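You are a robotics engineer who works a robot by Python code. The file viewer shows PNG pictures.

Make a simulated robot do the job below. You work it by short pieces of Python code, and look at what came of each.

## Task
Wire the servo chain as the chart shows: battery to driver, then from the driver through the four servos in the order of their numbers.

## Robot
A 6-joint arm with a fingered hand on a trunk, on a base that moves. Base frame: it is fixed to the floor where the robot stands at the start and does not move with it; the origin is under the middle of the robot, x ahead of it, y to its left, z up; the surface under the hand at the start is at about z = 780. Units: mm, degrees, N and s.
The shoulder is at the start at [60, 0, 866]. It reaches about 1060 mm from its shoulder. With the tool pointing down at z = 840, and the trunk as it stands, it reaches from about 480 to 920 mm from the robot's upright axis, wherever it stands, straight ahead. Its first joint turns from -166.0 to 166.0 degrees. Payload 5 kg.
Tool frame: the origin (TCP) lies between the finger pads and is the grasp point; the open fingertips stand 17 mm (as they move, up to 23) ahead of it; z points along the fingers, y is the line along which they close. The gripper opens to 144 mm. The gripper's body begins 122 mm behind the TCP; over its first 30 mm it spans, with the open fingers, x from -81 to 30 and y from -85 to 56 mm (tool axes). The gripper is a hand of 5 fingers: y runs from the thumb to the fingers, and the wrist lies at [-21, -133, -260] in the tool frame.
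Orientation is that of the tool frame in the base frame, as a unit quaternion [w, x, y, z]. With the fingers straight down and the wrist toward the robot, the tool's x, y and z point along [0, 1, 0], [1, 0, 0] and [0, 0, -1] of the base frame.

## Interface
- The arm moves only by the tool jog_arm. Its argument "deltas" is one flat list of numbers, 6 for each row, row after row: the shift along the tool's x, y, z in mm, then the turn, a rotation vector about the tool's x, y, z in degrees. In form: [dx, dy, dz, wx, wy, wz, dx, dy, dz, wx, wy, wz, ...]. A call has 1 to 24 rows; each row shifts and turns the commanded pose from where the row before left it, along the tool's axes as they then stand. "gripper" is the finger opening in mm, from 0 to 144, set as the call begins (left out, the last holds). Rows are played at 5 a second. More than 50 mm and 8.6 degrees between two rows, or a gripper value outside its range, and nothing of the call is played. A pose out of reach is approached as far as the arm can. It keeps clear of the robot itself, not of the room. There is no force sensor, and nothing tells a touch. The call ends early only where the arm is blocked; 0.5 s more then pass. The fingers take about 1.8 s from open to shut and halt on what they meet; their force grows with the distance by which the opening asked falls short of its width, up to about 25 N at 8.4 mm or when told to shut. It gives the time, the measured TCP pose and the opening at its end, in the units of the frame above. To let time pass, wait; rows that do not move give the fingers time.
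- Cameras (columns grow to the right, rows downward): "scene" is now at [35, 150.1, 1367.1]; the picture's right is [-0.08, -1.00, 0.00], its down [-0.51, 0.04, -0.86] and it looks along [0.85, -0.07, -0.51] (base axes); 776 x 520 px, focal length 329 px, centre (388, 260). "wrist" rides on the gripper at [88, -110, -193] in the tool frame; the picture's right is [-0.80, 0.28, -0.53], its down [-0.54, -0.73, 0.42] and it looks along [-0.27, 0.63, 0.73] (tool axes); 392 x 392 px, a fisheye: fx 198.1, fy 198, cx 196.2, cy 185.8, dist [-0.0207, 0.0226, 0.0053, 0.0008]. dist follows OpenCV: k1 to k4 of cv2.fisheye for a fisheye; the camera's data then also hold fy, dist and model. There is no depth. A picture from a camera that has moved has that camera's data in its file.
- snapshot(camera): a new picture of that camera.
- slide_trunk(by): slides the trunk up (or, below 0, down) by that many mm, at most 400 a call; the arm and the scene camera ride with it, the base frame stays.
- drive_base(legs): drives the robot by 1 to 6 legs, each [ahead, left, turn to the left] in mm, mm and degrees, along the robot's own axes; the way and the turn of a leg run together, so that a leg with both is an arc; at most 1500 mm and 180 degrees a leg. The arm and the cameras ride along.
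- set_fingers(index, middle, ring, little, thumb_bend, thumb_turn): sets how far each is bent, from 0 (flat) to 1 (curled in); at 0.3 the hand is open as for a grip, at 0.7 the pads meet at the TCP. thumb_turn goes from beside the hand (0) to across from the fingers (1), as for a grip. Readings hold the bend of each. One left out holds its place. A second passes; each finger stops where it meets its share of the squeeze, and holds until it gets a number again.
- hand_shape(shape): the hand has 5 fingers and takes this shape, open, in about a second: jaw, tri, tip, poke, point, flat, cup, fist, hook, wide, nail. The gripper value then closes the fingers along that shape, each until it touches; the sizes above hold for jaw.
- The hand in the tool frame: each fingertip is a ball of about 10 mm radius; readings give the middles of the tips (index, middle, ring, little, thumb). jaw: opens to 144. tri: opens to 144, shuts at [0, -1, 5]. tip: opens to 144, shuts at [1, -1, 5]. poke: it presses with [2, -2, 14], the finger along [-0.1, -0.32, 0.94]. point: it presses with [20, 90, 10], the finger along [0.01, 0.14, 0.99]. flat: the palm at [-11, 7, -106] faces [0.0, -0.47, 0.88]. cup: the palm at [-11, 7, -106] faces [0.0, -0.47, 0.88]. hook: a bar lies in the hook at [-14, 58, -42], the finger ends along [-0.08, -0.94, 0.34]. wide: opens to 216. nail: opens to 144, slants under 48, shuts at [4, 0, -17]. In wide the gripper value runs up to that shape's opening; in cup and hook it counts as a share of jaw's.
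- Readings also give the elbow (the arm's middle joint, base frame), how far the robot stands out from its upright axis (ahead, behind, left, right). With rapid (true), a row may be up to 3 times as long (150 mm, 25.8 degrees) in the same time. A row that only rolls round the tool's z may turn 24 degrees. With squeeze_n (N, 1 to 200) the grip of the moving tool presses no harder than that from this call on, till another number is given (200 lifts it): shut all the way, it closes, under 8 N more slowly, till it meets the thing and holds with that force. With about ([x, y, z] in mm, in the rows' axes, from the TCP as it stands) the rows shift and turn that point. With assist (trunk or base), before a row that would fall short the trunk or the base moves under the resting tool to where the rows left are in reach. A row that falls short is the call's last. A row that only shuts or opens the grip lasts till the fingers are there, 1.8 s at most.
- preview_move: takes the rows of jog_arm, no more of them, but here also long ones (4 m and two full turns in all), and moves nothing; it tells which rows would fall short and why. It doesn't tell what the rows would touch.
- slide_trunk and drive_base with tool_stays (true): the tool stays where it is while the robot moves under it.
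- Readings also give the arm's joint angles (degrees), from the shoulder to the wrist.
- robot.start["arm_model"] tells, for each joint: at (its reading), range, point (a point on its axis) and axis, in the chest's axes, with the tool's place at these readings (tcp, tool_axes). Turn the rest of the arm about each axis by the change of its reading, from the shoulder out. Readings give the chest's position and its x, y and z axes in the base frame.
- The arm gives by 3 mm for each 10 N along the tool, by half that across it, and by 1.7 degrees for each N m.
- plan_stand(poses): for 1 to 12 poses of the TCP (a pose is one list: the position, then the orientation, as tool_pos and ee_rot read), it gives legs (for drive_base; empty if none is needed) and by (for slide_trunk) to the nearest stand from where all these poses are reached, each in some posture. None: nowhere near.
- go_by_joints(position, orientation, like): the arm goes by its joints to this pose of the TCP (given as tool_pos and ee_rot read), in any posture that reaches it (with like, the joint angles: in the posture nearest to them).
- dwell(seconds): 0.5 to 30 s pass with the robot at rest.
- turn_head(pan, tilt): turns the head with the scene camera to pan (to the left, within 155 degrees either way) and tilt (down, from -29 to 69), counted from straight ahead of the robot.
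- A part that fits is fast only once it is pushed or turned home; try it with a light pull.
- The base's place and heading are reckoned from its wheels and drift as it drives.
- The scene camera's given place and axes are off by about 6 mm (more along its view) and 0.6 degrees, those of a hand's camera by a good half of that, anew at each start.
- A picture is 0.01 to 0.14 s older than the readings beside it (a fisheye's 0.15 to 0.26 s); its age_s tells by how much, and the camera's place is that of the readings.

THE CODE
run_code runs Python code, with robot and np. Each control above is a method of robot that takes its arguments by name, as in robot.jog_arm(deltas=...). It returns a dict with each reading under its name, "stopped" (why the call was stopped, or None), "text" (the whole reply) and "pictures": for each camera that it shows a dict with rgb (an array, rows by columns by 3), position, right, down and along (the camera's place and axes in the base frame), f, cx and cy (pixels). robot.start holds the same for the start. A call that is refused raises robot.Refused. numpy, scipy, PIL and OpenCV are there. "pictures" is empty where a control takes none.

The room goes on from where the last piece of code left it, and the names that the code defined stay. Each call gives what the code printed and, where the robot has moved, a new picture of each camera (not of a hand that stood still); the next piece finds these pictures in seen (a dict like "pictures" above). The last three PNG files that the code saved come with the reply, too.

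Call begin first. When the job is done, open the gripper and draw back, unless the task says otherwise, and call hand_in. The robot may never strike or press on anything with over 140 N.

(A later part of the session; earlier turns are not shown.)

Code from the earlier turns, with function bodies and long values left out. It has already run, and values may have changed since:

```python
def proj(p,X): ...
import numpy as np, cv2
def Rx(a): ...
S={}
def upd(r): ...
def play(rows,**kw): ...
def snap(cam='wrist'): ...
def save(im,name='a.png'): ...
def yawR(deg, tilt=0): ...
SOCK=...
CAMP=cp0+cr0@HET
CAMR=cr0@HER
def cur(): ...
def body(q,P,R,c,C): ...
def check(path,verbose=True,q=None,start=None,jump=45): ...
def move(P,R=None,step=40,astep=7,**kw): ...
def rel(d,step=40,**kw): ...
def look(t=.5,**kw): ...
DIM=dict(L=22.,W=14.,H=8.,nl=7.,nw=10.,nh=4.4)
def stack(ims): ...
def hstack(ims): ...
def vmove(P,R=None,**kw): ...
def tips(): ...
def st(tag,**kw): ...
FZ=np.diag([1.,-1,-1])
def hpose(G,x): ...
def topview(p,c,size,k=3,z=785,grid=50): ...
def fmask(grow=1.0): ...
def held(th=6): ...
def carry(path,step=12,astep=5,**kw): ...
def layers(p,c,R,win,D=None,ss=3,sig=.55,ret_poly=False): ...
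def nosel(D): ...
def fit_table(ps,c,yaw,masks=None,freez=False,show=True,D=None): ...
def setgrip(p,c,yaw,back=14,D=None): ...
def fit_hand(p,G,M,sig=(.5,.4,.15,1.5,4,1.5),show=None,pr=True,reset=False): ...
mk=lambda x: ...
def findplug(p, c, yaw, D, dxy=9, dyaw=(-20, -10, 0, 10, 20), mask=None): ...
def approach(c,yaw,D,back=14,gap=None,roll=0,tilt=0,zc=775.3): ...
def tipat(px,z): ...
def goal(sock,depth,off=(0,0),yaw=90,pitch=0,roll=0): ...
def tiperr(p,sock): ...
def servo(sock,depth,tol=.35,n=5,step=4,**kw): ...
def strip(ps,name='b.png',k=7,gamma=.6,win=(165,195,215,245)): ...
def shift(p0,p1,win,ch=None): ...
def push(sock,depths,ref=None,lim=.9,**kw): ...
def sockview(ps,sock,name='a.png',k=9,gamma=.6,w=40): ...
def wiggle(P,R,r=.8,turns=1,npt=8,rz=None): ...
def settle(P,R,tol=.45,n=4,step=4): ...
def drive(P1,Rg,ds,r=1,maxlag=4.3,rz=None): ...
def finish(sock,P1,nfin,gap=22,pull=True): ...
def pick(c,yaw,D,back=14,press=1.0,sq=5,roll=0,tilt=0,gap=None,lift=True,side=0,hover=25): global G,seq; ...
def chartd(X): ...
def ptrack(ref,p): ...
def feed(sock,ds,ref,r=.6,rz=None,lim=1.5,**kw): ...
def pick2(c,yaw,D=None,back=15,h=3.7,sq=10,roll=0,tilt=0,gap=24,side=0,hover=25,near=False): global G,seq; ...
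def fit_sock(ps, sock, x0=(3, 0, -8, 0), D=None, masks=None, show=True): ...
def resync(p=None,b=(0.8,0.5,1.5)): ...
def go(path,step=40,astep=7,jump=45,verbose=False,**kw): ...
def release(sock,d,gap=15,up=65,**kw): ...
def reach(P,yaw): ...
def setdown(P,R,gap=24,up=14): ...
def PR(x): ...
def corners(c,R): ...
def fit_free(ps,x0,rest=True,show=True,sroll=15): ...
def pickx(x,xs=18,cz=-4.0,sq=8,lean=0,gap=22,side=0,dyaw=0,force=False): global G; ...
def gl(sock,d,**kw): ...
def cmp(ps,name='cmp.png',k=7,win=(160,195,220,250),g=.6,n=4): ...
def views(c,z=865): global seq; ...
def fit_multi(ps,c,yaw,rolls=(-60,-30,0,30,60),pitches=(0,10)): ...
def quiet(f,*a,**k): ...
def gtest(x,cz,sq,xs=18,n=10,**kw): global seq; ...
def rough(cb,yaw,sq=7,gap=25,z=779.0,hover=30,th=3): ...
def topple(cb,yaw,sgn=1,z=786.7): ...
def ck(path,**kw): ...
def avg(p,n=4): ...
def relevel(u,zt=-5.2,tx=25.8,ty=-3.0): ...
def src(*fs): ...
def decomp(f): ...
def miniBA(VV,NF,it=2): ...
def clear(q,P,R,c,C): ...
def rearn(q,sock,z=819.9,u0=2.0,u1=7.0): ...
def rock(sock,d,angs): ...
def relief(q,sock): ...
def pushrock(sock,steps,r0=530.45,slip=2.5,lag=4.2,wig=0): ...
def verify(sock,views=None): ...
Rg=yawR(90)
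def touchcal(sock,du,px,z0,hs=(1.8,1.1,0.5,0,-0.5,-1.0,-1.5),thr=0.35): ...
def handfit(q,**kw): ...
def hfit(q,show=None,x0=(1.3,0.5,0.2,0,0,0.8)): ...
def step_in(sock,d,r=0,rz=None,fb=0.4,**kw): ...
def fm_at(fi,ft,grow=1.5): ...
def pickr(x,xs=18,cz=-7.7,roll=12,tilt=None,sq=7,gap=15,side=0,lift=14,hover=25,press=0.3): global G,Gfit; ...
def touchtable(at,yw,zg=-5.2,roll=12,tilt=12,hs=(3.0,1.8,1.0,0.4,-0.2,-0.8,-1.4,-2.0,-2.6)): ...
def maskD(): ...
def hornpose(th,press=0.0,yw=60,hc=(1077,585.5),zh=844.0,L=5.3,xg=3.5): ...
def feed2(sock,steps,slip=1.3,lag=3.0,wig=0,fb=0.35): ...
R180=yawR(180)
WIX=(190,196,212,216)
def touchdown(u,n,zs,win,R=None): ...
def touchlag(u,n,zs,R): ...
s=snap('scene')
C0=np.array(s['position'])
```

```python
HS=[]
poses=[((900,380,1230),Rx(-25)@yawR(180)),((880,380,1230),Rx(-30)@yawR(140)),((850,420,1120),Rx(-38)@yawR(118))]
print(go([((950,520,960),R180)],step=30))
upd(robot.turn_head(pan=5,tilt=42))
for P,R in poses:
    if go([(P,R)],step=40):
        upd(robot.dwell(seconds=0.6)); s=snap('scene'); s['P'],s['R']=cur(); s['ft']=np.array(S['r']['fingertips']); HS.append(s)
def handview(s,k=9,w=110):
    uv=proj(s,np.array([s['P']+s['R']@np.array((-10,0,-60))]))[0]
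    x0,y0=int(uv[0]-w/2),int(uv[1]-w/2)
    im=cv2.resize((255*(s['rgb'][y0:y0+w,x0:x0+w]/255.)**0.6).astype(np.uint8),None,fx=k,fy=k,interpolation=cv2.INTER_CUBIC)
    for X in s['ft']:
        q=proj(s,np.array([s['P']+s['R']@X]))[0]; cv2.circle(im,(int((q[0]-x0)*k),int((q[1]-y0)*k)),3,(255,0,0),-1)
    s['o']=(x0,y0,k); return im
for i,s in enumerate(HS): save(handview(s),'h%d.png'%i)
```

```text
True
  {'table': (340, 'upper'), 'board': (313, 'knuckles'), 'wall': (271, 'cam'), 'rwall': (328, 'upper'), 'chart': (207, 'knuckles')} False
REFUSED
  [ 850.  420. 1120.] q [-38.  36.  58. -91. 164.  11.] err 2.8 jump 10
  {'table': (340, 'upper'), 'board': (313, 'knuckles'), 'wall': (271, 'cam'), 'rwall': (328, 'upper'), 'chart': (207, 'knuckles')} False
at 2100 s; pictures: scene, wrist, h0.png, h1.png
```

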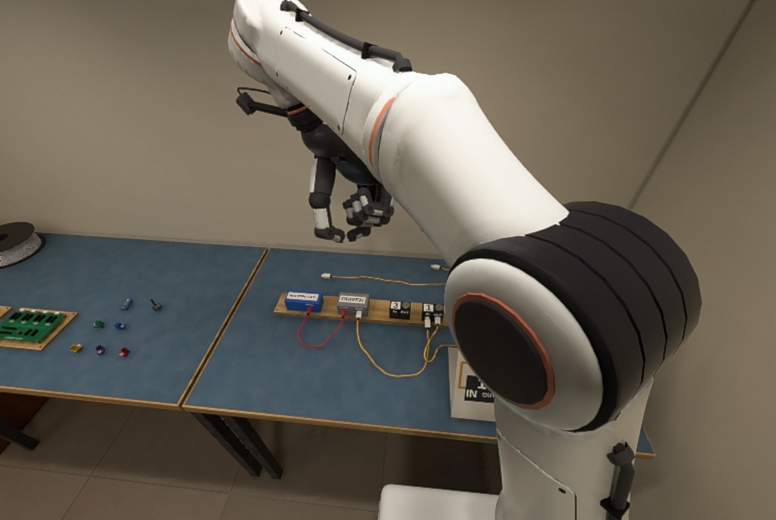

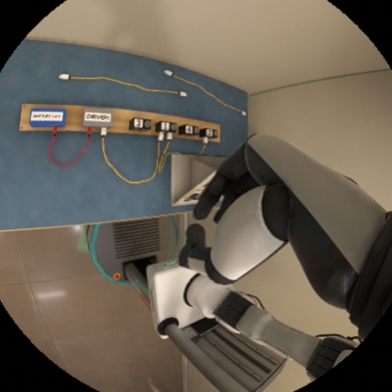

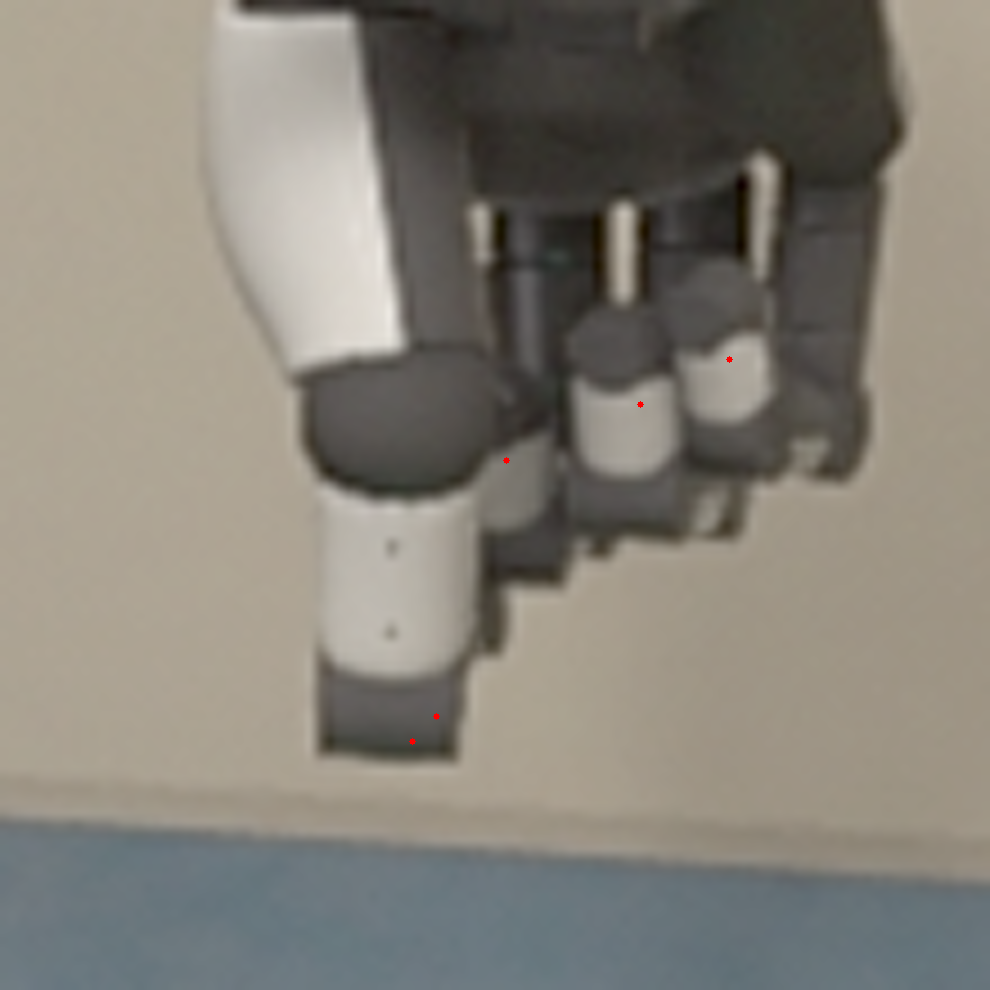

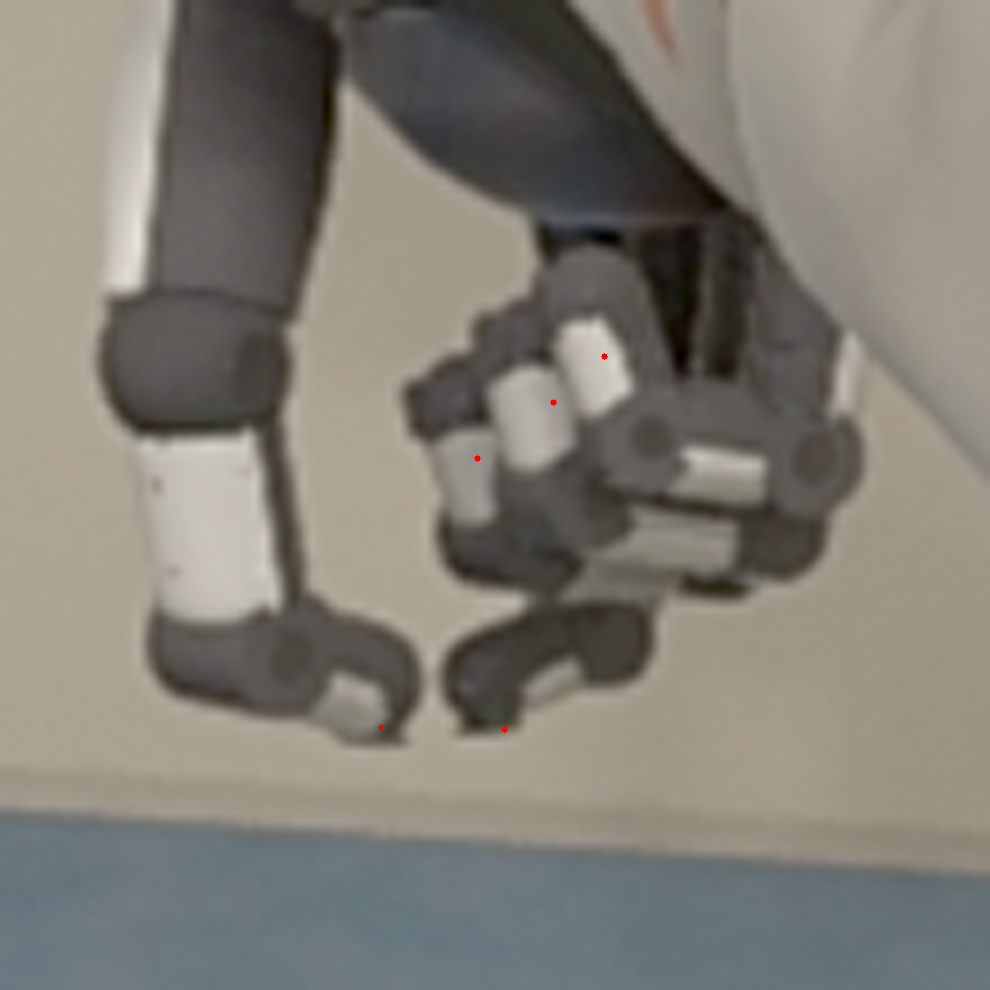

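```python
try:
    src(pickr, pickx, hornpose, feed2, servo, goal, release, verify, setdown, carry, relief, tiperr, tipat, PR)
except Exception as e:
    print('ERR', e)
```

```text
def pickr (x, xs=18, cz=-7.7, roll=12, tilt=None, sq=7, gap=15, side=0, lift=14, hover=25, press=0.3) :
    _=PR(x); c=_0; Rp=_1; if_not_none tilt ->L50; goto L52; L50:<x[4]>; L52:<tilt>; tilt=tilt; R=(yawR(x[3],-tilt)@Rx(roll)); P=((c-((xs-4)*Rp[(None:None,0)]))-(R@np.array([4,(-1.2+side),cz]))); h=((gap+7.4)/2); low=<RETURN_GENERATOR; L12:<.0>; a=next(.0) else L124; L30:<(-h,h)>; b=next((-h,h)) else L116; YIELD_VALUE; (P+(R@np.array([a,(-1.2+b),-3.8])))[2]; goto L30; L116:; goto L12; L124:; return None; RERAISE>((-6, 14)()); print(('blade low corner z %.1f'%low)); if_true go([(((P+(0,0,hover))-S['bias']),R)],step=15,gripper=gap) ->L368; return False; L368:<min>; p=st('hov'); S['bias']=(p['Pv']-S['cmd'][0]); if_true check([((P-S['bias']),R)],False) ->L522; print('no reach'); return False; L522:<min>; vmove((P+(0, 0, 9)),step=6); p=st('pre'); S['bias']=(p['Pv']-S['cmd'][0]); p=settle((P+(0, 0, 2.5)),R,tol=0.5,n=3,step=2); vmove((P-(0,0,press)),R,step=2); p=look(); seq.append(p); print('down',(p['Pv']-P).round(2)); play([([0]*6)],gripper=0,squeeze_n=sq); p=st('shut'); cc=(p['Rv'].T@(c-p['Pv'])); Rr=(p['Rv'].T@Rp); K=(cc-(Rr[(None:None,0)]*(xs-4))); print('grip point',K.round(2),'tip0',(cc+(7*Rr[(None:None,0)])).round(2)); Rn=(Rx(-roll)@FZ); Gfit=dict(c=(K+(Rn[(None:None,0)]*(xs-4))),R=Rn,D=DIM,K=K,x=np.zeros(6),M=fmask(1.8)); G=dict(Gfit); hfit(p,x0=np.zeros(6)); rel((0, 0, 4),step=2); rel((0,0,(lift-4)),step=4); p=st('up'); hfit(p,x0=np.zeros(6)); return held(3)
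def pickx (x, xs=18, cz=-4.0, sq=8, lean=0, gap=22, side=0, dyaw=0, force=False) :
    _=PR(x); c=_0; Rp=_1; R=yawR((x[3]+dyaw),(-x[4]-lean)); P=(c-(R@np.array([xs,(-0.8+side),cz]))); tips_z=<RETURN_GENERATOR; L12:<.0>; a=next(.0) else L92; YIELD_VALUE; (P+(R@np.array([a,0,-3.8])))[2]; goto L12; L92:; return None; RERAISE>((-6, 14)()); print(('blade low corner z %.1f'%tips_z)); if_true go([(((P+(0, 0, 35))-S['bias']),R)],gripper=gap) ->L288; return False; L288:<min>; p=st('hov'); S['bias']=(p['Pv']-S['cmd'][0]); if_true check([((P-S['bias']),R)],False) ->L456; if_true force ->L456; print('no reach'); return False; L456:<min>; vmove((P+(0, 0, 6)),step=6); p=st('pre'); S['bias']=(p['Pv']-S['cmd'][0]); p=settle(P,R,tol=0.45,n=5,step=2); if_true isinstance(p,dict) ->L644; p=look(); L644:<min>; seq.append(p); print('down',(p['Pv']-P).round(2)); play([([0]*6)],gripper=0,squeeze_n=sq); p=st('shut'); cc=(p['Rv'].T@(c-p['Pv'])); Rr=(p['Rv'].T@Rp); G=dict(c=cc,R=Rr,D=DIM,K=(cc-(Rr[(None:None,0)]*(xs-4))),x=np.zeros(6),M=fmask()); print('grip',cc.round(2),'tip0',(cc+(7*Rr[(None:None,0)])).round(2)); G['tip0']=(cc+(7*Rr[(None:None,0)])); G['R0']=Rr.copy(); fit_hand(p,G,G['M']); rel((0, 0, 4),step=2); rel((0, 0, 10),step=4); p=st('up'); fit_hand(p,G,G['M']); G['px0']=G['px'].copy(); return held(3)
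def hornpose (th, press=0.0, yw=60, hc=(1077, 585.5), zh=844.0, L=5.3, xg=3.5) :
    R0=yawR(yw); R=(R0@Rx(th)); t=np.radians(th); if_false (th>9) ->L156; goto L158; L156:<9.3>; L158:<0>; h0=((3.7*np.cos(t))-(9.3+(0*np.sin(t)))); cz=(-(((zh+4)-h0)-(0.6*np.sin(t)))/np.cos(t)); Lt=((L+(0.6*np.cos(t)))+(cz*np.sin(t))); return (((np.array((hc[0],hc[1],(h0-press)))+(Lt*R0[(None:None,1)]))-(xg*R0[(None:None,0)])),R)
def feed2 (sock, steps, slip=1.3, lag=3.0, wig=0, fb=0.35) :
    L6:<steps>; _=next(steps) else L648; d=_0; y_=_1; p_=_2; r_=_3; _=goal(sock,d,yaw=(90+y_),pitch=p_,roll=r_); P=_0; R=_1; vmove(P,R,step=1.5,astep=1.5); if_false wig ->L116; wiggle(P,R,wig,rz=(0.6*wig)); L116:; q=look(); seq.append(q); e=tiperr(q,sock); rd=(relief(q,sock)-R0_); want=((P+(R@G['T']))-SOCK[sock]); S['bias']=(S['bias']+((fb*(e-want))*np.array((1, 0, 1)))); print((d,y_,p_,r_),'tip',e.round(2),('depth %.2f'%rd),'tail',shift(ref,q,WT).round(2),tips()); if_true ((e[1]-rd)>slip) ->L622; if_true ((d-e[1])>lag) ->L622; if_false held(3.3) ->L622; goto L6; L622:; print('stop'); return False; L648:; return True
def servo (sock, depth, tol=0.35, n=5, step=4, **kw) :
    _=goal(*(sock,depth),**kw); P=_0; R=_1; off=kw.get('off',(0, 0)); want=((P+(R@G['T']))-SOCK[sock]); vmove(P,R,step=step,astep=3); L158:<range(n)>; i=next(range(n)) else L498; p=look(); e=(tiperr(p,sock)-want); if_false (max(abs(e[0]),abs(e[2]))<tol) ->L328; if_true (abs(e[1])<1) ->L344; L328:; if_false (i==(n-1)) ->L348; L344:; goto L502; L348:; if_false (np.abs(e).max()>1.2) ->L448; goto L450; L448:<0.9>; L450:<0.6>; S['bias']=(e+(0.9*0.6)); vmove(P,R,step=step); goto L158; L498:<S['bias']>; S['bias']; L502:; seq.append(p); print('depth',depth,'tip',tiperr(p,sock).round(2),'rot',rvec(p['Rv'],R).round(2),'tries',i,'nf',p['nf'],tips());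 return p
def goal (sock, depth, off=(0, 0), yaw=90, pitch=0, roll=0) :
    Rp=((Rz(yaw)@Ry(pitch))@Rx(roll)); R=(Rp@G['R'].T); tip=((SOCK[sock]+np.array([off[0],0,off[1]]))+(Rp[(None:None,0)]*depth)); return ((tip-(R@G['T'])),R)
def release (sock, d, gap=15, up=65, **kw) :
    vmove(*goal(*(sock,d),**kw),**{'step',1}); p=st('eased'); print(tiperr(p,sock)); play([([0]*6)],gripper=gap); p=st('open'); rel((0, 0, 20),step=5); rel([0,0,(up-20)],step=15); p=st('up'); return None
def verify (sock, views=None) :
    u=SOCK[sock][0]; ps=[]; if_true views ->L104; views; L104:; L106:; _=next([(((u+62),600,885),135),(((u+46),600,885),150),(((u+110),590,885),115)]) else L288; P=_0; yaw=_1; if_true go([((np.array(P)-S['bias']),yawR(yaw))],step=25) ->L232; goto L106; L232:; ps.append(st('v')); goto L106; L288:; x=fit_sock(ps,sock,x0=(7, 0, 0, 0),masks=([fmask(2)]*len(ps))); sockview(ps,sock,k=8); return (x,ps)
def setdown (P, R, gap=24, up=14) :
    P=np.array(P,float); vmove((P+(0, 0, 8)),R,step=6); p=st('pre'); S['bias']=(p['Pv']-S['cmd'][0]); vmove(P,R,step=2); play([([0]*6)],gripper=gap); rel([0,0,up],step=4); p=st('open'); S['bias']=(p['Pv']-S['cmd'][0]); return p
def carry (path, step=12, astep=5, **kw) :
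    L28:<path>; _=next(path) else L118; P=_0; R=_1; goto L28; L118:; ((np.array(P,float)-S['bias']),R); R=check; P=R; if_true ?(P,False) ->L174; print('refused'); return False; L174:; L178:<path>; _=next(path) else L340; P=_0; R=_1; vmove(*(P,R),**{('step', 'astep'):step,astep}+*kw); if_false held(S.get('th',6)) ->L292; goto L178; L292:; print('LOST',S['r']['finger_gap']); return False; L340:; return True; SWAP; SWAP; R=?; P=?; RERAISE
def relief (q, sock) :
    s=SOCK[sock]; k=8; im=rect(q,(s[0],535,s[2]),(12, 30),k,(1, 0, 0),(0, -1, 0)).astype(float); y=(((im[(Ellipsis, 0)]+im[(Ellipsis, 1)])/2)-im[(Ellipsis, 2)]); y=gaussian_filter(y,2); pr_=y.max(1); ns=(550-((np.arange(len(pr_))+0.5)/k)); hi=np.percentile(pr_[(ns<532)],80); m=(hi*0.55); j=np.argmax(np.where((ns<533),pr_,-99)); if_false (j>0) ->L506; if_false (pr_[j]>m) ->L506; L466:; j=(j-=1); if_false (j>0) ->L506; if_false (pr_[j]>m) ->L506; goto L466; L506:; return ns[j]
def tiperr (p, sock) :
    return ((p['Pv']+(p['Rv']@G['T']))-SOCK[sock])
def tipat (px, z) :
    d=ray(*[handcam(V[0])]+*px,**); return (CAMP+((d*(z-CAMP[2]))/d[2]))
def PR (x) :
    return (np.array(x[None:3]),((Rz(x[3])@Ry(x[4]))@Rx(x[5])))
at 2100 s; pictures: none, as the robot has not moved
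```

```python
src(look, st, go, vmove, rel, check, clear, settle, fit_sock, sockview, topview, hfit, fit_hand, held, tips, save, stack, hstack)
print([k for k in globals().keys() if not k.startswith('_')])
```

```text
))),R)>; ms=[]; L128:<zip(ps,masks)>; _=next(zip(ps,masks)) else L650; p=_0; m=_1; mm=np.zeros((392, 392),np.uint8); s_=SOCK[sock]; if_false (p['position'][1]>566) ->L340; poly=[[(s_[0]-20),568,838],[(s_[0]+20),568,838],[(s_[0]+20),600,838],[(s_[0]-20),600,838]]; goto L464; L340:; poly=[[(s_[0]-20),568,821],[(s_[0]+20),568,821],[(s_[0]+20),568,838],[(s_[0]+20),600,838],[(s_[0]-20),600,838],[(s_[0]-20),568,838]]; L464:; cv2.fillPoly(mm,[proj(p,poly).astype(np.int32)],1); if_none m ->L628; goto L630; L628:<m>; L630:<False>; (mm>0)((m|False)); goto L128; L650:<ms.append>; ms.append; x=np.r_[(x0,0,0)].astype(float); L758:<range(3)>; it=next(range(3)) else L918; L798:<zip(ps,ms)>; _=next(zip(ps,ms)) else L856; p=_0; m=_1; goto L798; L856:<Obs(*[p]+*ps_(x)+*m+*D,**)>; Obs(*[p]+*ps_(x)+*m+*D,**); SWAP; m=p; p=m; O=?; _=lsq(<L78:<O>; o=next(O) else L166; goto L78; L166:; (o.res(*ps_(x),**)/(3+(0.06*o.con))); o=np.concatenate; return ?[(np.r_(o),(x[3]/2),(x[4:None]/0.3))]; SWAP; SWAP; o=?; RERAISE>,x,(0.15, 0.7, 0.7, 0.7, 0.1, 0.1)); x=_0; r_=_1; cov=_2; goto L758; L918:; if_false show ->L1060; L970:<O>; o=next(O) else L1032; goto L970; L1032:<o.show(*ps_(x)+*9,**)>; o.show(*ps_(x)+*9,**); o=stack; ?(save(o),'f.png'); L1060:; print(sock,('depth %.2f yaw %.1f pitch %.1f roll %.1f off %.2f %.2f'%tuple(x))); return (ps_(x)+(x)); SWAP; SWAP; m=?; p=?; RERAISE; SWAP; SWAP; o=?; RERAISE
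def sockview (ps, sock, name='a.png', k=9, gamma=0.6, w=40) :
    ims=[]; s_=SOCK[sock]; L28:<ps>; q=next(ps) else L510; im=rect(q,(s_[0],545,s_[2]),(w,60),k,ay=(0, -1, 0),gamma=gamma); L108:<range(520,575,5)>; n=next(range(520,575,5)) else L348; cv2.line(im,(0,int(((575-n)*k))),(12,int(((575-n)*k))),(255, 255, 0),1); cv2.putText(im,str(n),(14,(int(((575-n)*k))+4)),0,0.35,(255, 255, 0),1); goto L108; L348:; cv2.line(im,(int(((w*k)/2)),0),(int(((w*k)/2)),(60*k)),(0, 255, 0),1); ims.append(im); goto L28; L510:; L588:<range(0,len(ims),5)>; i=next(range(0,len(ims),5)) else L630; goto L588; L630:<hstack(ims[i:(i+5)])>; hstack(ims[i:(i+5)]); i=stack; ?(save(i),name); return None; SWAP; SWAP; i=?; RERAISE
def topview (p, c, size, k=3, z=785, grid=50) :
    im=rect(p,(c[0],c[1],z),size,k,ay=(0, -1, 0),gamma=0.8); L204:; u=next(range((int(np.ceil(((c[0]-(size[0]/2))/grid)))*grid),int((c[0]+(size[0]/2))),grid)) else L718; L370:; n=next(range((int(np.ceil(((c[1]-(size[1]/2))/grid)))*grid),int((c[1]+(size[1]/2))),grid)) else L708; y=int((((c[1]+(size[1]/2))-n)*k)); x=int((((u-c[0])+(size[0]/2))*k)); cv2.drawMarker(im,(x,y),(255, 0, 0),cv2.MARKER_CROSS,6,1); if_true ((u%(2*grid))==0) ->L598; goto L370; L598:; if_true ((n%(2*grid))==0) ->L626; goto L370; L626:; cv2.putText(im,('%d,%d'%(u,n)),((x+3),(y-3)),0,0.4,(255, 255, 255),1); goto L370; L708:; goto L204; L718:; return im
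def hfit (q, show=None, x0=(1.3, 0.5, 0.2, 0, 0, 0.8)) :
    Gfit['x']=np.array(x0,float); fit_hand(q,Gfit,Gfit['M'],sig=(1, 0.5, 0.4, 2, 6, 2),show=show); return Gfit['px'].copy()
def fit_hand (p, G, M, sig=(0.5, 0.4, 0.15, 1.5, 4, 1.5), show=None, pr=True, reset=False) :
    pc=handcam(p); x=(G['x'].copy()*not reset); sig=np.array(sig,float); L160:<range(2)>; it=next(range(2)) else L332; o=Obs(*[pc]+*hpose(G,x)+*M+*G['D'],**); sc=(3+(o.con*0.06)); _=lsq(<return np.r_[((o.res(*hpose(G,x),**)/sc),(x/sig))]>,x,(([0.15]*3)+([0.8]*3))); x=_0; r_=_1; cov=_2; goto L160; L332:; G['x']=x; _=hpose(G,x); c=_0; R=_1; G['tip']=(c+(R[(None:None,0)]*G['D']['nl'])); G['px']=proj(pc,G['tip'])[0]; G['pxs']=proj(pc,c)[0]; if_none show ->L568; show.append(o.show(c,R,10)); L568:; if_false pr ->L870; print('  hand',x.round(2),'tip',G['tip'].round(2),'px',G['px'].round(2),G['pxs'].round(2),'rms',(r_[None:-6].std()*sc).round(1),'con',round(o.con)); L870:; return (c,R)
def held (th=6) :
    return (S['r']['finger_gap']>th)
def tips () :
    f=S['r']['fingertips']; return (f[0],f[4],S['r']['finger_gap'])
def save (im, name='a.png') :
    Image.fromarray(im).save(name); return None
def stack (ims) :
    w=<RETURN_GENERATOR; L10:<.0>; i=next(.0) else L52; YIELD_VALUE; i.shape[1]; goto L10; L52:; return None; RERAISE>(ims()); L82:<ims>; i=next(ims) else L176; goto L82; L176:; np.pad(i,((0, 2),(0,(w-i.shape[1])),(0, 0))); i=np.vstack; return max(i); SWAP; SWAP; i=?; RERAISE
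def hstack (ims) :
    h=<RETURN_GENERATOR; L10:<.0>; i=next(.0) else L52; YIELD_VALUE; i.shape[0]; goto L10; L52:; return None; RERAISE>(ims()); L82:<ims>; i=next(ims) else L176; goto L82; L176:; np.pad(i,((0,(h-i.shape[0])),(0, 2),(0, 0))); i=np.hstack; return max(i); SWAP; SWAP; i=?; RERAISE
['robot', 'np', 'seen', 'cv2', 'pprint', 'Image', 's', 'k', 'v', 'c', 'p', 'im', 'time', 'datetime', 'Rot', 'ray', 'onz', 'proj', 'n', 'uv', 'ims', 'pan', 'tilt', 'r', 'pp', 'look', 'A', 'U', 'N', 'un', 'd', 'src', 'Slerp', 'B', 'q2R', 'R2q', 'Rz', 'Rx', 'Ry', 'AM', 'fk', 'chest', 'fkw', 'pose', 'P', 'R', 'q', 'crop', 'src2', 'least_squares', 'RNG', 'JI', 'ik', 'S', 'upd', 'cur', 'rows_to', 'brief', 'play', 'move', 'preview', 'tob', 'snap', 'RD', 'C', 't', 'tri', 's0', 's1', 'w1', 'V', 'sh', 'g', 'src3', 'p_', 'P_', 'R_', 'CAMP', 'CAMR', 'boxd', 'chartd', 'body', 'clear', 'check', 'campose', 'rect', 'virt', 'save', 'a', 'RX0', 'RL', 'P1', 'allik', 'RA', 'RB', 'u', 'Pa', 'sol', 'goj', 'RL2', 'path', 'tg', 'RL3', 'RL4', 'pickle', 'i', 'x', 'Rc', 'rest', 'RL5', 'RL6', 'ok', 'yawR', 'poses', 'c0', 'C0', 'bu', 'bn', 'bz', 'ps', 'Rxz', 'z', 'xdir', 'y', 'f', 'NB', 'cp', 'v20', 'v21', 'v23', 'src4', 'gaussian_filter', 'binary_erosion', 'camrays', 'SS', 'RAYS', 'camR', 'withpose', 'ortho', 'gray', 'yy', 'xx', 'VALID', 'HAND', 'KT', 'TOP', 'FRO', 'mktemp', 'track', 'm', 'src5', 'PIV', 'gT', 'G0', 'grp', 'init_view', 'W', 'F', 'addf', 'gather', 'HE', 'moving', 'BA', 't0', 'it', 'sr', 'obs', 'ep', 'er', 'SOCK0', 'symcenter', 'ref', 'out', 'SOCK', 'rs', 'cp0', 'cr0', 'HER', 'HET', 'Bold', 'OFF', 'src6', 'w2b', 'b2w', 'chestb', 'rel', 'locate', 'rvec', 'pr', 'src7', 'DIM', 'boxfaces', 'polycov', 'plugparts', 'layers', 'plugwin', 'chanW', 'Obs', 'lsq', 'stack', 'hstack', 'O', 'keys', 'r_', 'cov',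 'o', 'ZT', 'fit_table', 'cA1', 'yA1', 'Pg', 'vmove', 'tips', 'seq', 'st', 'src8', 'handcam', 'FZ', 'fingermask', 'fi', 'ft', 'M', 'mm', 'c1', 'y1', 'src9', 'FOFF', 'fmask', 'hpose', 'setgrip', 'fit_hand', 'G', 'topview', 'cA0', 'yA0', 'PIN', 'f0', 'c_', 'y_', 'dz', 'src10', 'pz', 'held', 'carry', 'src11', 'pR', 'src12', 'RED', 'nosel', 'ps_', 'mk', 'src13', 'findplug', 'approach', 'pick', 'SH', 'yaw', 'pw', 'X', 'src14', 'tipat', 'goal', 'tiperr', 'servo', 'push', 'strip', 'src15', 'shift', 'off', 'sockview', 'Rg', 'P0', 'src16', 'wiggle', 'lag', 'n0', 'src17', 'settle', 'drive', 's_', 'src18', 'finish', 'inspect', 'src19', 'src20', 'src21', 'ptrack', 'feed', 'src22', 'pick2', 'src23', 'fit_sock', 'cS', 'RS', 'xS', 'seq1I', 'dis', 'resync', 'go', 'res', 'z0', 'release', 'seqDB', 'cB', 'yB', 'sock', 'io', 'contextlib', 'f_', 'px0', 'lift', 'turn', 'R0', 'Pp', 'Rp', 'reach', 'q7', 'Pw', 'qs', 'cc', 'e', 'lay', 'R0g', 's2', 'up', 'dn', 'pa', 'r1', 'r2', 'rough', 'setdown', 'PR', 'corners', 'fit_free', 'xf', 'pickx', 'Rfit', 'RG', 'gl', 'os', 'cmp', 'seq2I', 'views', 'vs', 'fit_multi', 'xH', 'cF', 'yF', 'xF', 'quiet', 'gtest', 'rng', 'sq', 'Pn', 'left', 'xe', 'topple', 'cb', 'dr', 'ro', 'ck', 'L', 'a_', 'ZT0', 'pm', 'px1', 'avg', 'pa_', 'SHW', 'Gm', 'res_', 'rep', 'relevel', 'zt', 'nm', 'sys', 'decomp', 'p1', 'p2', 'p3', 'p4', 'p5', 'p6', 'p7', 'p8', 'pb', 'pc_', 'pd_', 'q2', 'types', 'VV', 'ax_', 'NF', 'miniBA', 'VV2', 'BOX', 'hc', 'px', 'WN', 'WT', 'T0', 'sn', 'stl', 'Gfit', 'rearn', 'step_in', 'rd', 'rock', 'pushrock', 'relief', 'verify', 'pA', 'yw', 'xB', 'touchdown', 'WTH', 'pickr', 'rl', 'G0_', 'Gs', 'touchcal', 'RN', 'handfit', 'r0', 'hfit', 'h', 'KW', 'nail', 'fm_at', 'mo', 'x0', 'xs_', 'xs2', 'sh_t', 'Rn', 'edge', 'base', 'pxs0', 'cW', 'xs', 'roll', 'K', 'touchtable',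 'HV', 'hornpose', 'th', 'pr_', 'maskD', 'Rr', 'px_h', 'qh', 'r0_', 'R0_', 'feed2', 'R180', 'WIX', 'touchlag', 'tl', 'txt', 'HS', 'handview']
at 2100 s; pictures: none, as the robot has not moved
```

```python
r=robot.turn_head(pan=0,tilt=48)
print(r['text'][:1500])
```

```text
t: 2101.2
tool_pos: [961.3, -52.0, 1231.4]
ee_rot: [0.025, 0.536, 0.804, -0.257]
finger_gap: 7.6
shape: nail
bend: [0.74, 0.93, 0.95, 0.96, 0.54, 1.0]
fingertips: [[3.3, 14.4, -15.2], [-11.6, -6.3, -67.3], [-35.2, -9.6, -78.8], [-50.4, -12.1, -87.4], [2.9, -14.9, -17.8]]
joint angles: [-39.2, 13.7, 0.0, 70.9, -72.2, 140.1, 15.2]
elbow: [1000.9, -392.2, 1439.5]
trunk travel left (down, up): [-514.0, 76.0]
robot x, y, heading: [996.5, -564.4, 62.7]
stands out: [552.0, 319.0, 432.0, 319.0]
chest position: [996.2, -564.0, 1104.7]
chest axes: [[0.4586, 0.8886, -0.0007], [-0.8886, 0.4586, -0.0012], [-0.0008, 0.0012, 1.0]]
head pan, tilt: [-0.1, 48.0]
at 2101 s; pictures: scene, wrist
```

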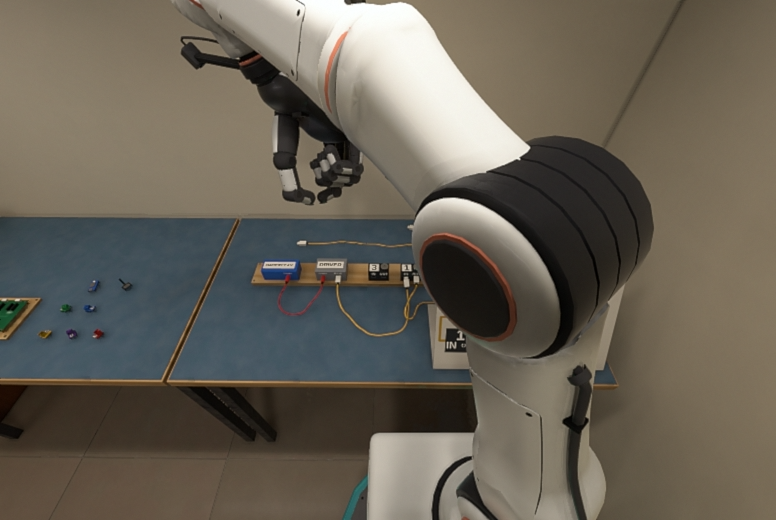

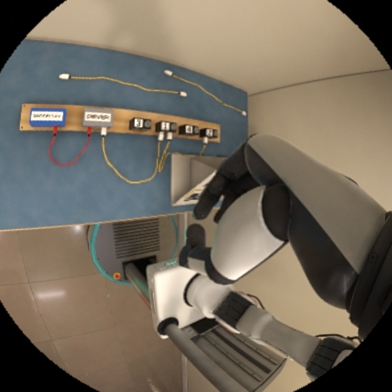

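```python
src(look, st, go, vmove, rel, check, clear, body)
```

```text
def look (t=0.5, **kw) :
    return locate(*(rest('wrist',t)),**kw)
def st (tag, **kw) :
    p=look(*(),**kw); seq.append(p); print(tag,p['Pv'].round(2),rvec(p['Rv'],S['cmd'][1]).round(2),tips()); return p
def go (path, step=40, astep=7, jump=45, verbose=False, **kw) :
    if_true check(path,verbose,jump=jump) ->L78; print('REFUSED'); check(path,True,jump=jump); return False; L78:; L82:<path>; _=next(path) else L124; P=_0; R=_1; move(*(P,R),**{('step', 'astep'):step,astep}+*kw); goto L82; L124:; return True
def vmove (P, R=None, **kw) :
    return move(*((np.array(P,float)-S['bias']),R),**kw)
def rel (d, step=40, **kw) :
    return move(*((S['cmd'][0]+np.array(d,float)),None,step),**kw)
def check (path, verbose=True, q=None, start=None, jump=45) :
    _=chestb(); c=_0; C=_1; if_not_none q ->L94; goto L96; L94:; L96:<q>; q=q; if_true start ->L132; start; L132:<cur()>; _=cur(); P0=_0; R0=_1; worst={}; ok=True; L150:<path>; _=next(path) else L1174; P1=_0; R1=_1; P1=np.array(P1,float); rv=Rot.from_matrix((R0.T@R1)).as_rotvec(); n=int(max(1,(np.linalg.norm((P1-P0))/40),(np.degrees(np.linalg.norm(rv))/8))); mj=0; me=0; L562:<range(1,(n+1))>; k=next(range(1,(n+1))) else L976; P=(P0+(((P1-P0)*k)/n)); R=(R0@Rot.from_rotvec(((rv*k)/n)).as_matrix()); _=ik(P,R,q,c,C); q2=_0; e=_1; mj=max(mj,np.abs((q2-q)).max()); me=max(me,e); q=q2; L896:<clear(q,P,R,c,C).items()>; _=next(clear(q,P,R,c,C).items()) else L968; kk=_0; v=_1; if_true (kk not in worst) ->L954; if_true (v[0]<worst[kk][0]) ->L954; goto L896; L954:; worst[kk]=v; goto L896; L968:; np.array(S['r']['joint angles']); goto L562; L976:; if_false verbose ->L1138; print(' ',P1.round(),'q',q[JI].round(),'err',round(me,1),'jump',round(mj)); L1138:; if_true (me>1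) ->L1160; if_false (mj>jump) ->L1164; L1160:; ok=False; L1164:; R0=R1; P0=P1; goto L150; L1174:; if_false ok ->L1264; ok; L1264:; ok=(<RETURN_GENERATOR; L10:<.0>; v=next(.0) else L32; YIELD_VALUE; v[0]; goto L10; L32:; return None; RERAISE>(worst.values()())>5); if_true verbose ->L1294; if_true ok ->L1318; L1294:<min>; print(' ',worst,ok); L1318:<min>; return ok
def clear (q, P, R, c, C) :
    sp=body(q,P,R,c,C); L72:<sp>; s_=next(sp) else L90; goto L72; L90:<s_[0]>; s_[0]; s_=np.array; X=?(s_); L152:<sp>; s_=next(sp) else L170; goto L152; L170:<s_[1]>; s_[1]; s_=np.array; rr=?(s_); L294:<BOX>; b=next(BOX) else L328; goto L294; L328:<boxd(*[X]+*b,**)>; boxd(*[X]+*b,**); b=np.minimum.reduce; D=?(table=dict,board=boxd(X,(-900, 260, 740),(1570, 890, 780))(b),wall=(858-X[(None:None,1)]),rwall=(1555-X[(None:None,0)]),chart=chartd(X)); L458:<D.items()>; _=next(D.items()) else L594; k=_0; v=_1; MAP_ADD; goto L458; L594:; (int((v-rr).min()),sp[int((v-rr).argmin())][2]); v=k; k={}; return k; SWAP; v; SWAP; s_=?; RERAISE; SWAP; SWAP; s_=?; RERAISE; SWAP; SWAP; b=?; RERAISE; SWAP; SWAP; v=?; k=?; RERAISE
def body (q, P, R, c, C) :
    _=fk(q,True); _0; _=_1; pts=_2; L52:<pts>; x=next(pts) else L74; goto L52; L74:<(c+(C@x))>; (c+(C@x)); pts=x; x=?; sp=[]; seg=<L50:<np.linspace(0,1,n)>; t=next(np.linspace(0,1,n)) else L114; sp.append(((a+((b-a)*t)),r,nm)); goto L50; L114:; return None>; seg(pts[1],pts[3],75,5,'upper'); seg(pts[3],pts[4],65,3,'fore'); seg(pts[4],pts[5],52,5,'fore'); seg(pts[5],pts[6],50,3,'wrist'); T=<return (P+(R@np.array(v,float)))>; seg(pts[6],T((-21, -75, -184)),45,4,'flange'); seg(T((-21, -70, -170)),T((-25, 0, -95)),55,3,'palm'); sp.append((T((-28, 25, -80)),52,'knuckles')); sp.append((T(CAMP),28,'cam')); sp.append((T(((CAMP+np.array((-21, -100, -215)))/2)),22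,'cam')); return sp; SWAP; SWAP; x=?; RERAISE
at 2101 s; pictures: none, as the robot has not moved
```

```python
src(settle, yawR, move, play, ck, pick, findplug, rough, avg, maskD, fmask, hpose, fit_free)
print(FZ, CAMP, CAMR, SOCK, DIM, Rg, S['bias'])
```

```text
move(P,R,step=step); goto L98; L388:<S['bias']>; S['bias']; return p
def yawR (deg, tilt=0) :
    return ((Rz(deg)@np.array([(1, 0, 0),(0, -1, 0),(0, 0, -1.0)]))@Ry(tilt))
def move (P, R=None, step=40, astep=7, **kw) :
    _=S['cmd']; P0=_0; R0=_1; if_not_none R ->L34; R=R0; L34:; r=play(*(rows_to(P0,R0,np.array(P,float),R,step,astep)),**kw); S['cmd']=(np.array(P,float),R.copy()); _=cur(); Pm=_0; Rm=_1; if_true r['stopped'] ->L346; if_false (np.linalg.norm((Pm-P))>6) ->L412; L346:; print('!! off',(Pm-P).round(1),r['stopped']); L412:; if_false r['stopped'] ->L452; S['cmd']=(Pm,Rm); L452:; return r
def play (rows, **kw) :
    L46:<range(0,len(rows),24)>; i=next(range(0,len(rows),24)) else L262; L124:<rows[i:(i+24)]>; row=next(rows[i:(i+24)]) else L174; L134:<row>; x=next(row) else L166; goto L134; L166:<float(x)>; float(x); goto L124; L174:<row>; row; x=(); row='deltas'; r=?(?(*upd,**{robot.jog_arm,x}+*kw)); if_true r['stopped'] ->L226; goto L46; L226:; print('STOPPED',r['stopped']); return r; L262:; return r; SWAP; SWAP; x=?; row=?; RERAISE
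def ck (path, **kw) :
    f_=io.StringIO(); BEFORE_WITH; contextlib.redirect_stdout(f_); ok=check(*(path,True),**kw); None(None,None); L128:; L=f_.getvalue().strip().split('\n'); return (ok,L); PUSH_EXC_INFO; WITH_EXCEPT_START; if_true ? ->L244; RERAISE; L244:; POP_EXCEPT; goto L128; POP_EXCEPT; RERAISE
def pick (c, yaw, D, back=14, press=1.0, sq=5, roll=0, tilt=0, gap=None, lift=True, side=0, hover=25) :
    if_true gap ->L44; gap; L44:<(D['W']+11)>; gap=(D['W']+11); app=<_=approach(c,yaw,D,back,roll=roll,tilt=tilt); tg=_0; R=_1; return ((tg+(R[(None:None,1)]*side)),R)>; _=app(c,yaw); tg=_0; R=_1; if_true check([((tg+[0,0,hover]),R),(tg,R)],False) ->L144; return None; L144:; vmove((tg+[0,0,hover]),R,step=15,gripper=gap,squeeze_n=200); p=look(); S['bias']=(p['Pv']-S['cmd'][0]); vmove((tg+(0, 0, 11)),R,step=6); p=st('pre'); S['bias']=(p['Pv']-S['cmd'][0]); _=fit_table([p],c,yaw,[fmask(2)],D=D,show=SH); c=_0; yaw=_1; _=app(c,yaw); tg=_0; R=_1; vmove((tg+(0, 0, 3)),R,step=4); vmove((tg-[0,0,press]),R,step=2); p=st('down'); _=fit_table([p],c,yaw,[fmask(2)],D=D,show=False); c=_0; yaw=_1; play([([0]*6)],gripper=0,squeeze_n=sq); p=st('shut'); _=fit_table([p],c,yaw,[fmask(1.5)],D=D,show=SH); c=_0; yaw=_1; G=setgrip(p,c,yaw,back,D); G['p0']=p; G['M']=fmask(1.8); print('grip',G['c'].round(2),'yaw in hand',round(np.degrees(np.arctan2(G['R'][(1, 0)],G['R'][(0, 0)])),1)); fit_hand(p,G,G['M']); G['px0']=G['px'].copy(); if_false lift ->L1308; L1104:<(4, 14)>; dz=next((4, 14)) else L1304; rel((0,0,dz),step=6); p=st('up'); if_true held(S['th']) ->L1230; print('LOST'); return False; L1230:; if_false (dz==14) ->L1292; goto L1294; L1292:<SH>; L1294:<None>; p(G,G['M'],SH,show=None); goto L1104; L1304:<fit_hand>; fit_hand; L1308:; return True
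def findplug (p, c, yaw, D, dxy=9, dyaw=(-20, -10, 0, 10, 20), mask=None) :
    k=2; n=int((70*k)); if_false ('red' not in D) ->L56; goto L58; L56:<2>; L58:<0>; z=(2+0); q=dict(p); q['rgb']=chanW(p).astype(np.float32); im=rect(q,(c[0],c[1],z),((70+(2*dxy)),(70+(2*dxy))),k,ay=(0, -1, 0)); best=(-2,); _=np.meshgrid((((np.arange(n)+0.5)/k)-35),(35-((np.arange(n)+0.5)/k))); X=_0; Y=_1; L410:<dyaw>; dy=next(dyaw) else L1282; a=np.radians((yaw+dy)); x=((X*np.cos(a))+(Y*np.sin(a))); y=((-X*np.sin(a))+(Y*np.cos(a))); if_false ('red' in D) ->L814; goto L816; L814:<0.4>; L816:<1>; T=((((x>=0)&(x<D['nl']))&(abs(y)<(D['nw']/2)))+(0.4*1)); m=(((x>-25)&(x<15))&(abs(y)<13)).astype(np.float32); cc=np.nan_to_num(cv2.matchTemplate(im,gaussian_filter(T,1.5).astype(np.float32),cv2.TM_CCOEFF_NORMED,mask=m)); _=cv2.minMaxLoc(cc); _=_0; mx=_1; _=_2; loc=_3; if_true (mx>best[0]) ->L1200; goto L410; L1200:; best=(mx,((c[0]+(loc[0]/k))-dxy),((c[1]-(loc[1]/k))+dxy),(yaw+dy)); goto L410; L1282:; ((((x>-22)&(x<0))&(abs(y)<(D['W']/2)))*1.0); print('coarse',np.round(best,2)); return fit_table([p],(best[1],best[2],c[2]),best[3],[mask],D=D,show=SH)
def rough (cb, yaw, sq=7, gap=25, z=779.0, hover=30, th=3) :
    R=yawR(yaw); P=(np.array([cb[0],cb[1],z])-(R@np.array((3.8, -0.5, 0)))); if_true go([(((P+[0,0,hover])-S['bias']),R)],gripper=gap) ->L208; return False; L208:; p=st('hov'); S['bias']=(p['Pv']-S['cmd'][0]); if_true check([((P-S['bias']),R)],False) ->L362; print('no reach'); return False; L362:; vmove((P+(0, 0, 9)),step=8); p=st('pre'); S['bias']=(p['Pv']-S['cmd'][0]); vmove(P,step=2); p=st('down'); play([([0]*6)],gripper=0,squeeze_n=sq); p=st('shut'); rel((0, 0, 4),step=2); rel((0, 0, 10),step=4); p=st('up'); return held(th)
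def avg (p, n=4) :
    L88:<range((n-1))>; i=next(range((n-1))) else L164; goto L88; L164:; snap('wrist')['rgb'].astype(float); i=[p['rgb'].astype(float)]; ims=(?+i); q=dict(p); q['rgb']=np.mean(ims,0).round().astype(np.uint8); return q; SWAP; SWAP; i=?; RERAISE
def maskD () :
    _=tips(); fi=_0; ft=_1; _=_2; return fingermask(((np.array(fi)+FOFF)+(0, 3.0, 0)),(np.array(ft)+FOFF),1.6)
def fmask (grow=1.0) :
    _=tips(); fi=_0; ft=_1; _=_2; fi=np.array(fi); ft=np.array(ft); if_false (S['r']['shape']!='nail') ->L222; if_false (fi[2]>-8) ->L222; return fingermask((fi+FOFF),(ft+FOFF),grow); L222:; fi=(fi+FOFF); ft=(ft+FOFF); pc=handcam(V[0]); m=np.zeros((1568, 1568),np.uint8); seg=<L50:<np.linspace(0,1,12)>; t=next(np.linspace(0,1,12)) else L388; X=(a+((b-a)*t)); uv=proj(pc,X)[0]; r=((((r0+((r1-r0)*t))/np.linalg.norm((X-CAMP)))*198)+grow); cv2.circle(m,(int((uv[0]*64)),int((uv[1]*64))),int((r*64)),1,-1,cv2.LINE_8,4); goto L50; L388:; return None>; seg(fi,(fi+(2, 28, -7)),9,10); seg((fi+(2, 28, -7)),(fi+(6, 48, -38)),10,11); seg(ft,(ft+(0, -34, -9)),10.3,11); seg((ft+(0, -34, -9)),(ft+(0, -40, -60)),13,17); return (m.reshape(392,4,392,4).mean((1, 3))>0.4)
def hpose (G, x) :
    dR=Rot.from_rotvec(np.radians((G['R']@x[3:None]))).as_matrix(); return (((G['K']+(dR@(G['c']-G['K'])))+(G['R']@x[None:3])),(dR@G['R']))
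def fit_free (ps, x0, rest=True, show=True, sroll=15) :
    x=np.array(x0,float); ms=([fmask(2)]*len(ps)); L130:<range(3)>; it=next(range(3)) else L308; L170:<zip(ps,ms)>; _=next(zip(ps,ms)) else L242; p=_0; m=_1; goto L170; L242:<Obs(*[p]+*PR(x)+*m+*DIM,**)>; Obs(*[p]+*PR(x)+*m+*DIM,**); SWAP; m=p; p=m; O=?; f=<_=PR(x); c=_0; R=_1; zmin=corners(c,R)[(None:None,2)].min(); L168:<O>; o=next(O) else L248; goto L168; L248:<(o.res(c,R)/(3+(0.06*o.con)))>; (o.res(c,R)/(3+(0.06*o.con))); o=np.concatenate; if_false rest ->L322; return ?[(np.r_(o),(x[5]/sroll),((zmin-ZT)/0.1))]; L322:; return ?[(?,?,0)]; SWAP; SWAP; o=?; RERAISE>; _=lsq(f,x,(0.15, 0.15, 0.15, 0.7, 0.7, 0.7)); x=_0; r_=_1; cov=_2; goto L130; L308:; if_false show ->L598; if_false (len(O)<3) ->L480; L396:<O[None:2]>; o=next(O[None:2]) else L462; goto L396; L462:<o.show(*PR(x)+*5,**)>; o.show(*PR(x)+*5,**); o=hstack; goto L586; L480:<save(o)>; L504:<O>; o=next(O) else L570; goto L504; L570:<o.show(*PR(x)+*7,**)>; o.show(*PR(x)+*7,**); o=stack; L586:<save(o)(o)>; ?(save(o)(o),'f.png'); L598:; print('free',x.round(2),('zmin %.2f'%corners(*PR(x),**)[(None:None,2)].min())); return x; SWAP; SWAP; m=?; p=?; RERAISE; SWAP; SWAP; o=?; RERAISE; SWAP; SWAP; o=?; RERAISE
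[[ 1.  0.  0.]
 [ 0. -1.  0.]
 [ 0.  0. -1.]] [  86.84347584 -108.13305742 -191.12069622] [[-0.79726759 -0.54364717 -0.26232071]
 [ 0.28977624 -0.72593015  0.62374286]
 [-0.52952255  0.42127565  0.73629661]] {'BP': array([700.9 , 568.  , 816.05]), 'DP': array([803.87, 568.  , 815.9 ]), 'DB': array([847.92, 568.  , 815.87]), '3I': array([951. , 568. , 815.8]), '3O': array([981. , 568. , 815.8]), '1I': array([1046.03,  568.  ,  815.9 ]), '1O': array([1076.05,  568.  ,  815.95]), '4I': array([1141.03,  568.  ,  816.05]), '4O': array([1171. ,  568. ,  816.1]), '2I': array([1236.  ,  568.  ,  816.15]), '2O': array([1266. ,  568. ,  816.2])} {'L': 22.0, 'W': 14.0, 'H': 8.0, 'nl': 7.0, 'nw': 10.2, 'nh': 4.0} [[ 2.22044605e-16  1.00000000e+00  0.00000000e+00]
 [ 1.00000000e+00 -2.22044605e-16  0.00000000e+00]
 [ 0.00000000e+00  0.00000000e+00 -1.00000000e+00]] [0.93078986 0.73329088 2.65801187]
at 2101 s; pictures: none, as the robot has not moved
```

```python
r=robot.turn_head(pan=-10,tilt=52); upd(r)
ok=go([(np.array((1000,520,1050))-S['bias'],yawR(140)),(np.array((1108,600,900))-S['bias'],yawR(135))],step=35,gripper=20)
print(ok)
p=st('v'); S['bias']=p['Pv']-S['cmd'][0]
x,ps=verify('1O')
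```

```text
True
v [1107.97  602.11  901.24] [0.25 0.23 0.82] ([3.9, 19.9, -14.8], [2.6, -21.4, -17.4], 16.4)
v [1137.81  599.4   884.16] [0.19 0.15 0.78] ([3.9, 19.9, -14.8], [2.6, -21.4, -17.4], 16.4)
v [1121.49  599.34  884.61] [0.22 0.13 0.73] ([3.9, 19.9, -14.8], [2.6, -21.4, -17.4], 16.4)
v [1186.15  589.48  883.71] [0.15 0.44 0.69] ([3.9, 19.9, -14.8], [2.6, -21.4, -17.4], 16.4)
1O depth 6.80 yaw -0.9 pitch -1.1 roll 2.2 off -0.12 0.45
at 2111 s; pictures: scene, wrist, f.png, a.png
```

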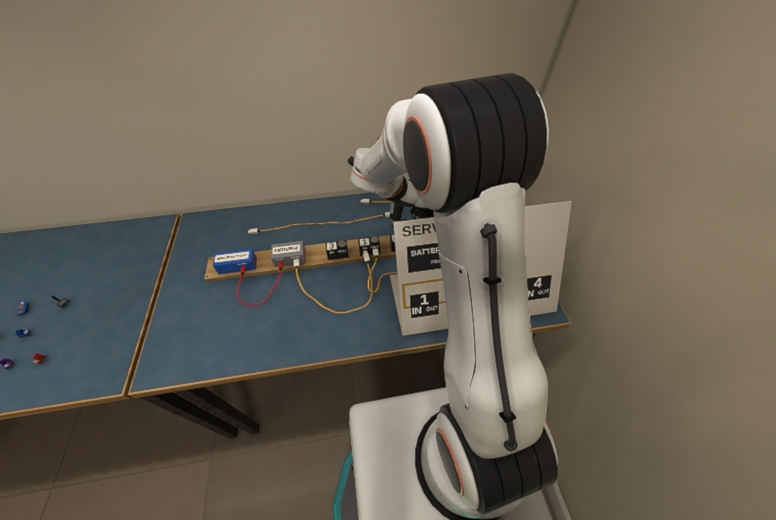

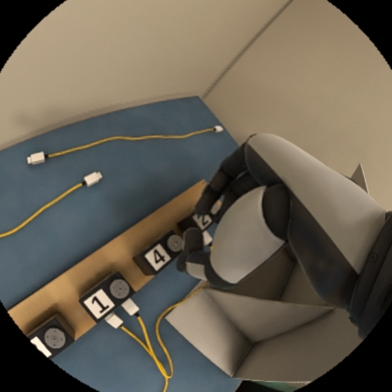

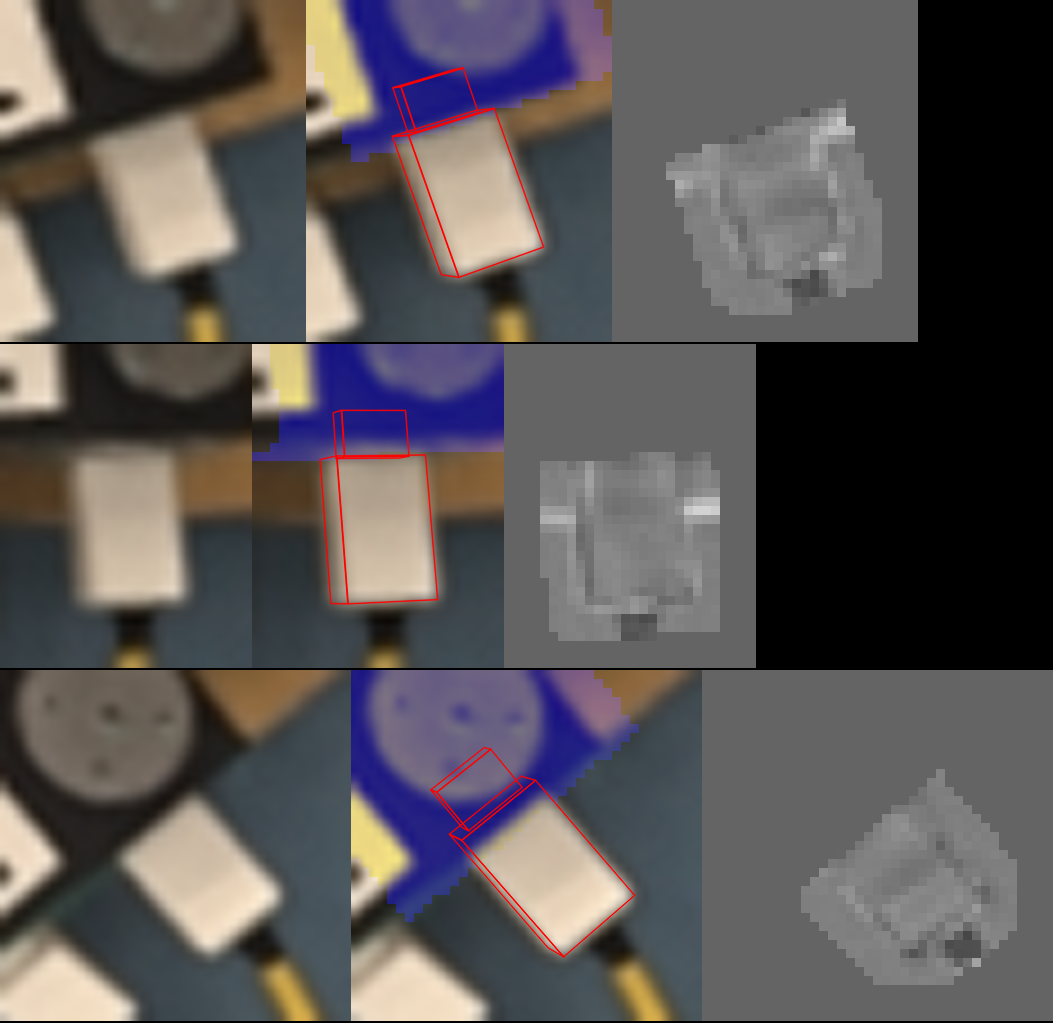

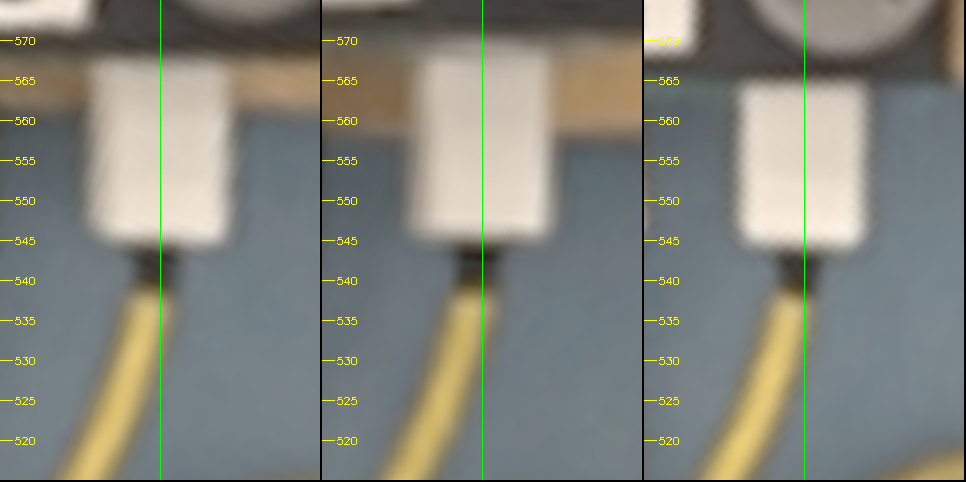

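```python
ok=go([(np.array((1075,575,940))-S['bias'],yawR(140))],step=35)
p=st('v'); S['bias']=p['Pv']-S['cmd'][0]; pa=avg(p,3)
save(topview(pa,(1000,500),(400,260),k=3,z=783),'a.png')
x1=fit_sock(ps,'1I',x0=(0,7,-34,-5),masks=[fmask(2)]*3)
```

```text
v [1073.87  574.05  939.8 ] [0.18 0.17 0.59] ([3.9, 19.9, -14.8], [2.6, -21.4, -17.4], 16.4)
1I depth -0.29 yaw 7.2 pitch -34.1 roll -4.6 off -0.28 1.13
at 2113 s; pictures: scene, wrist, a.png, f.png
```

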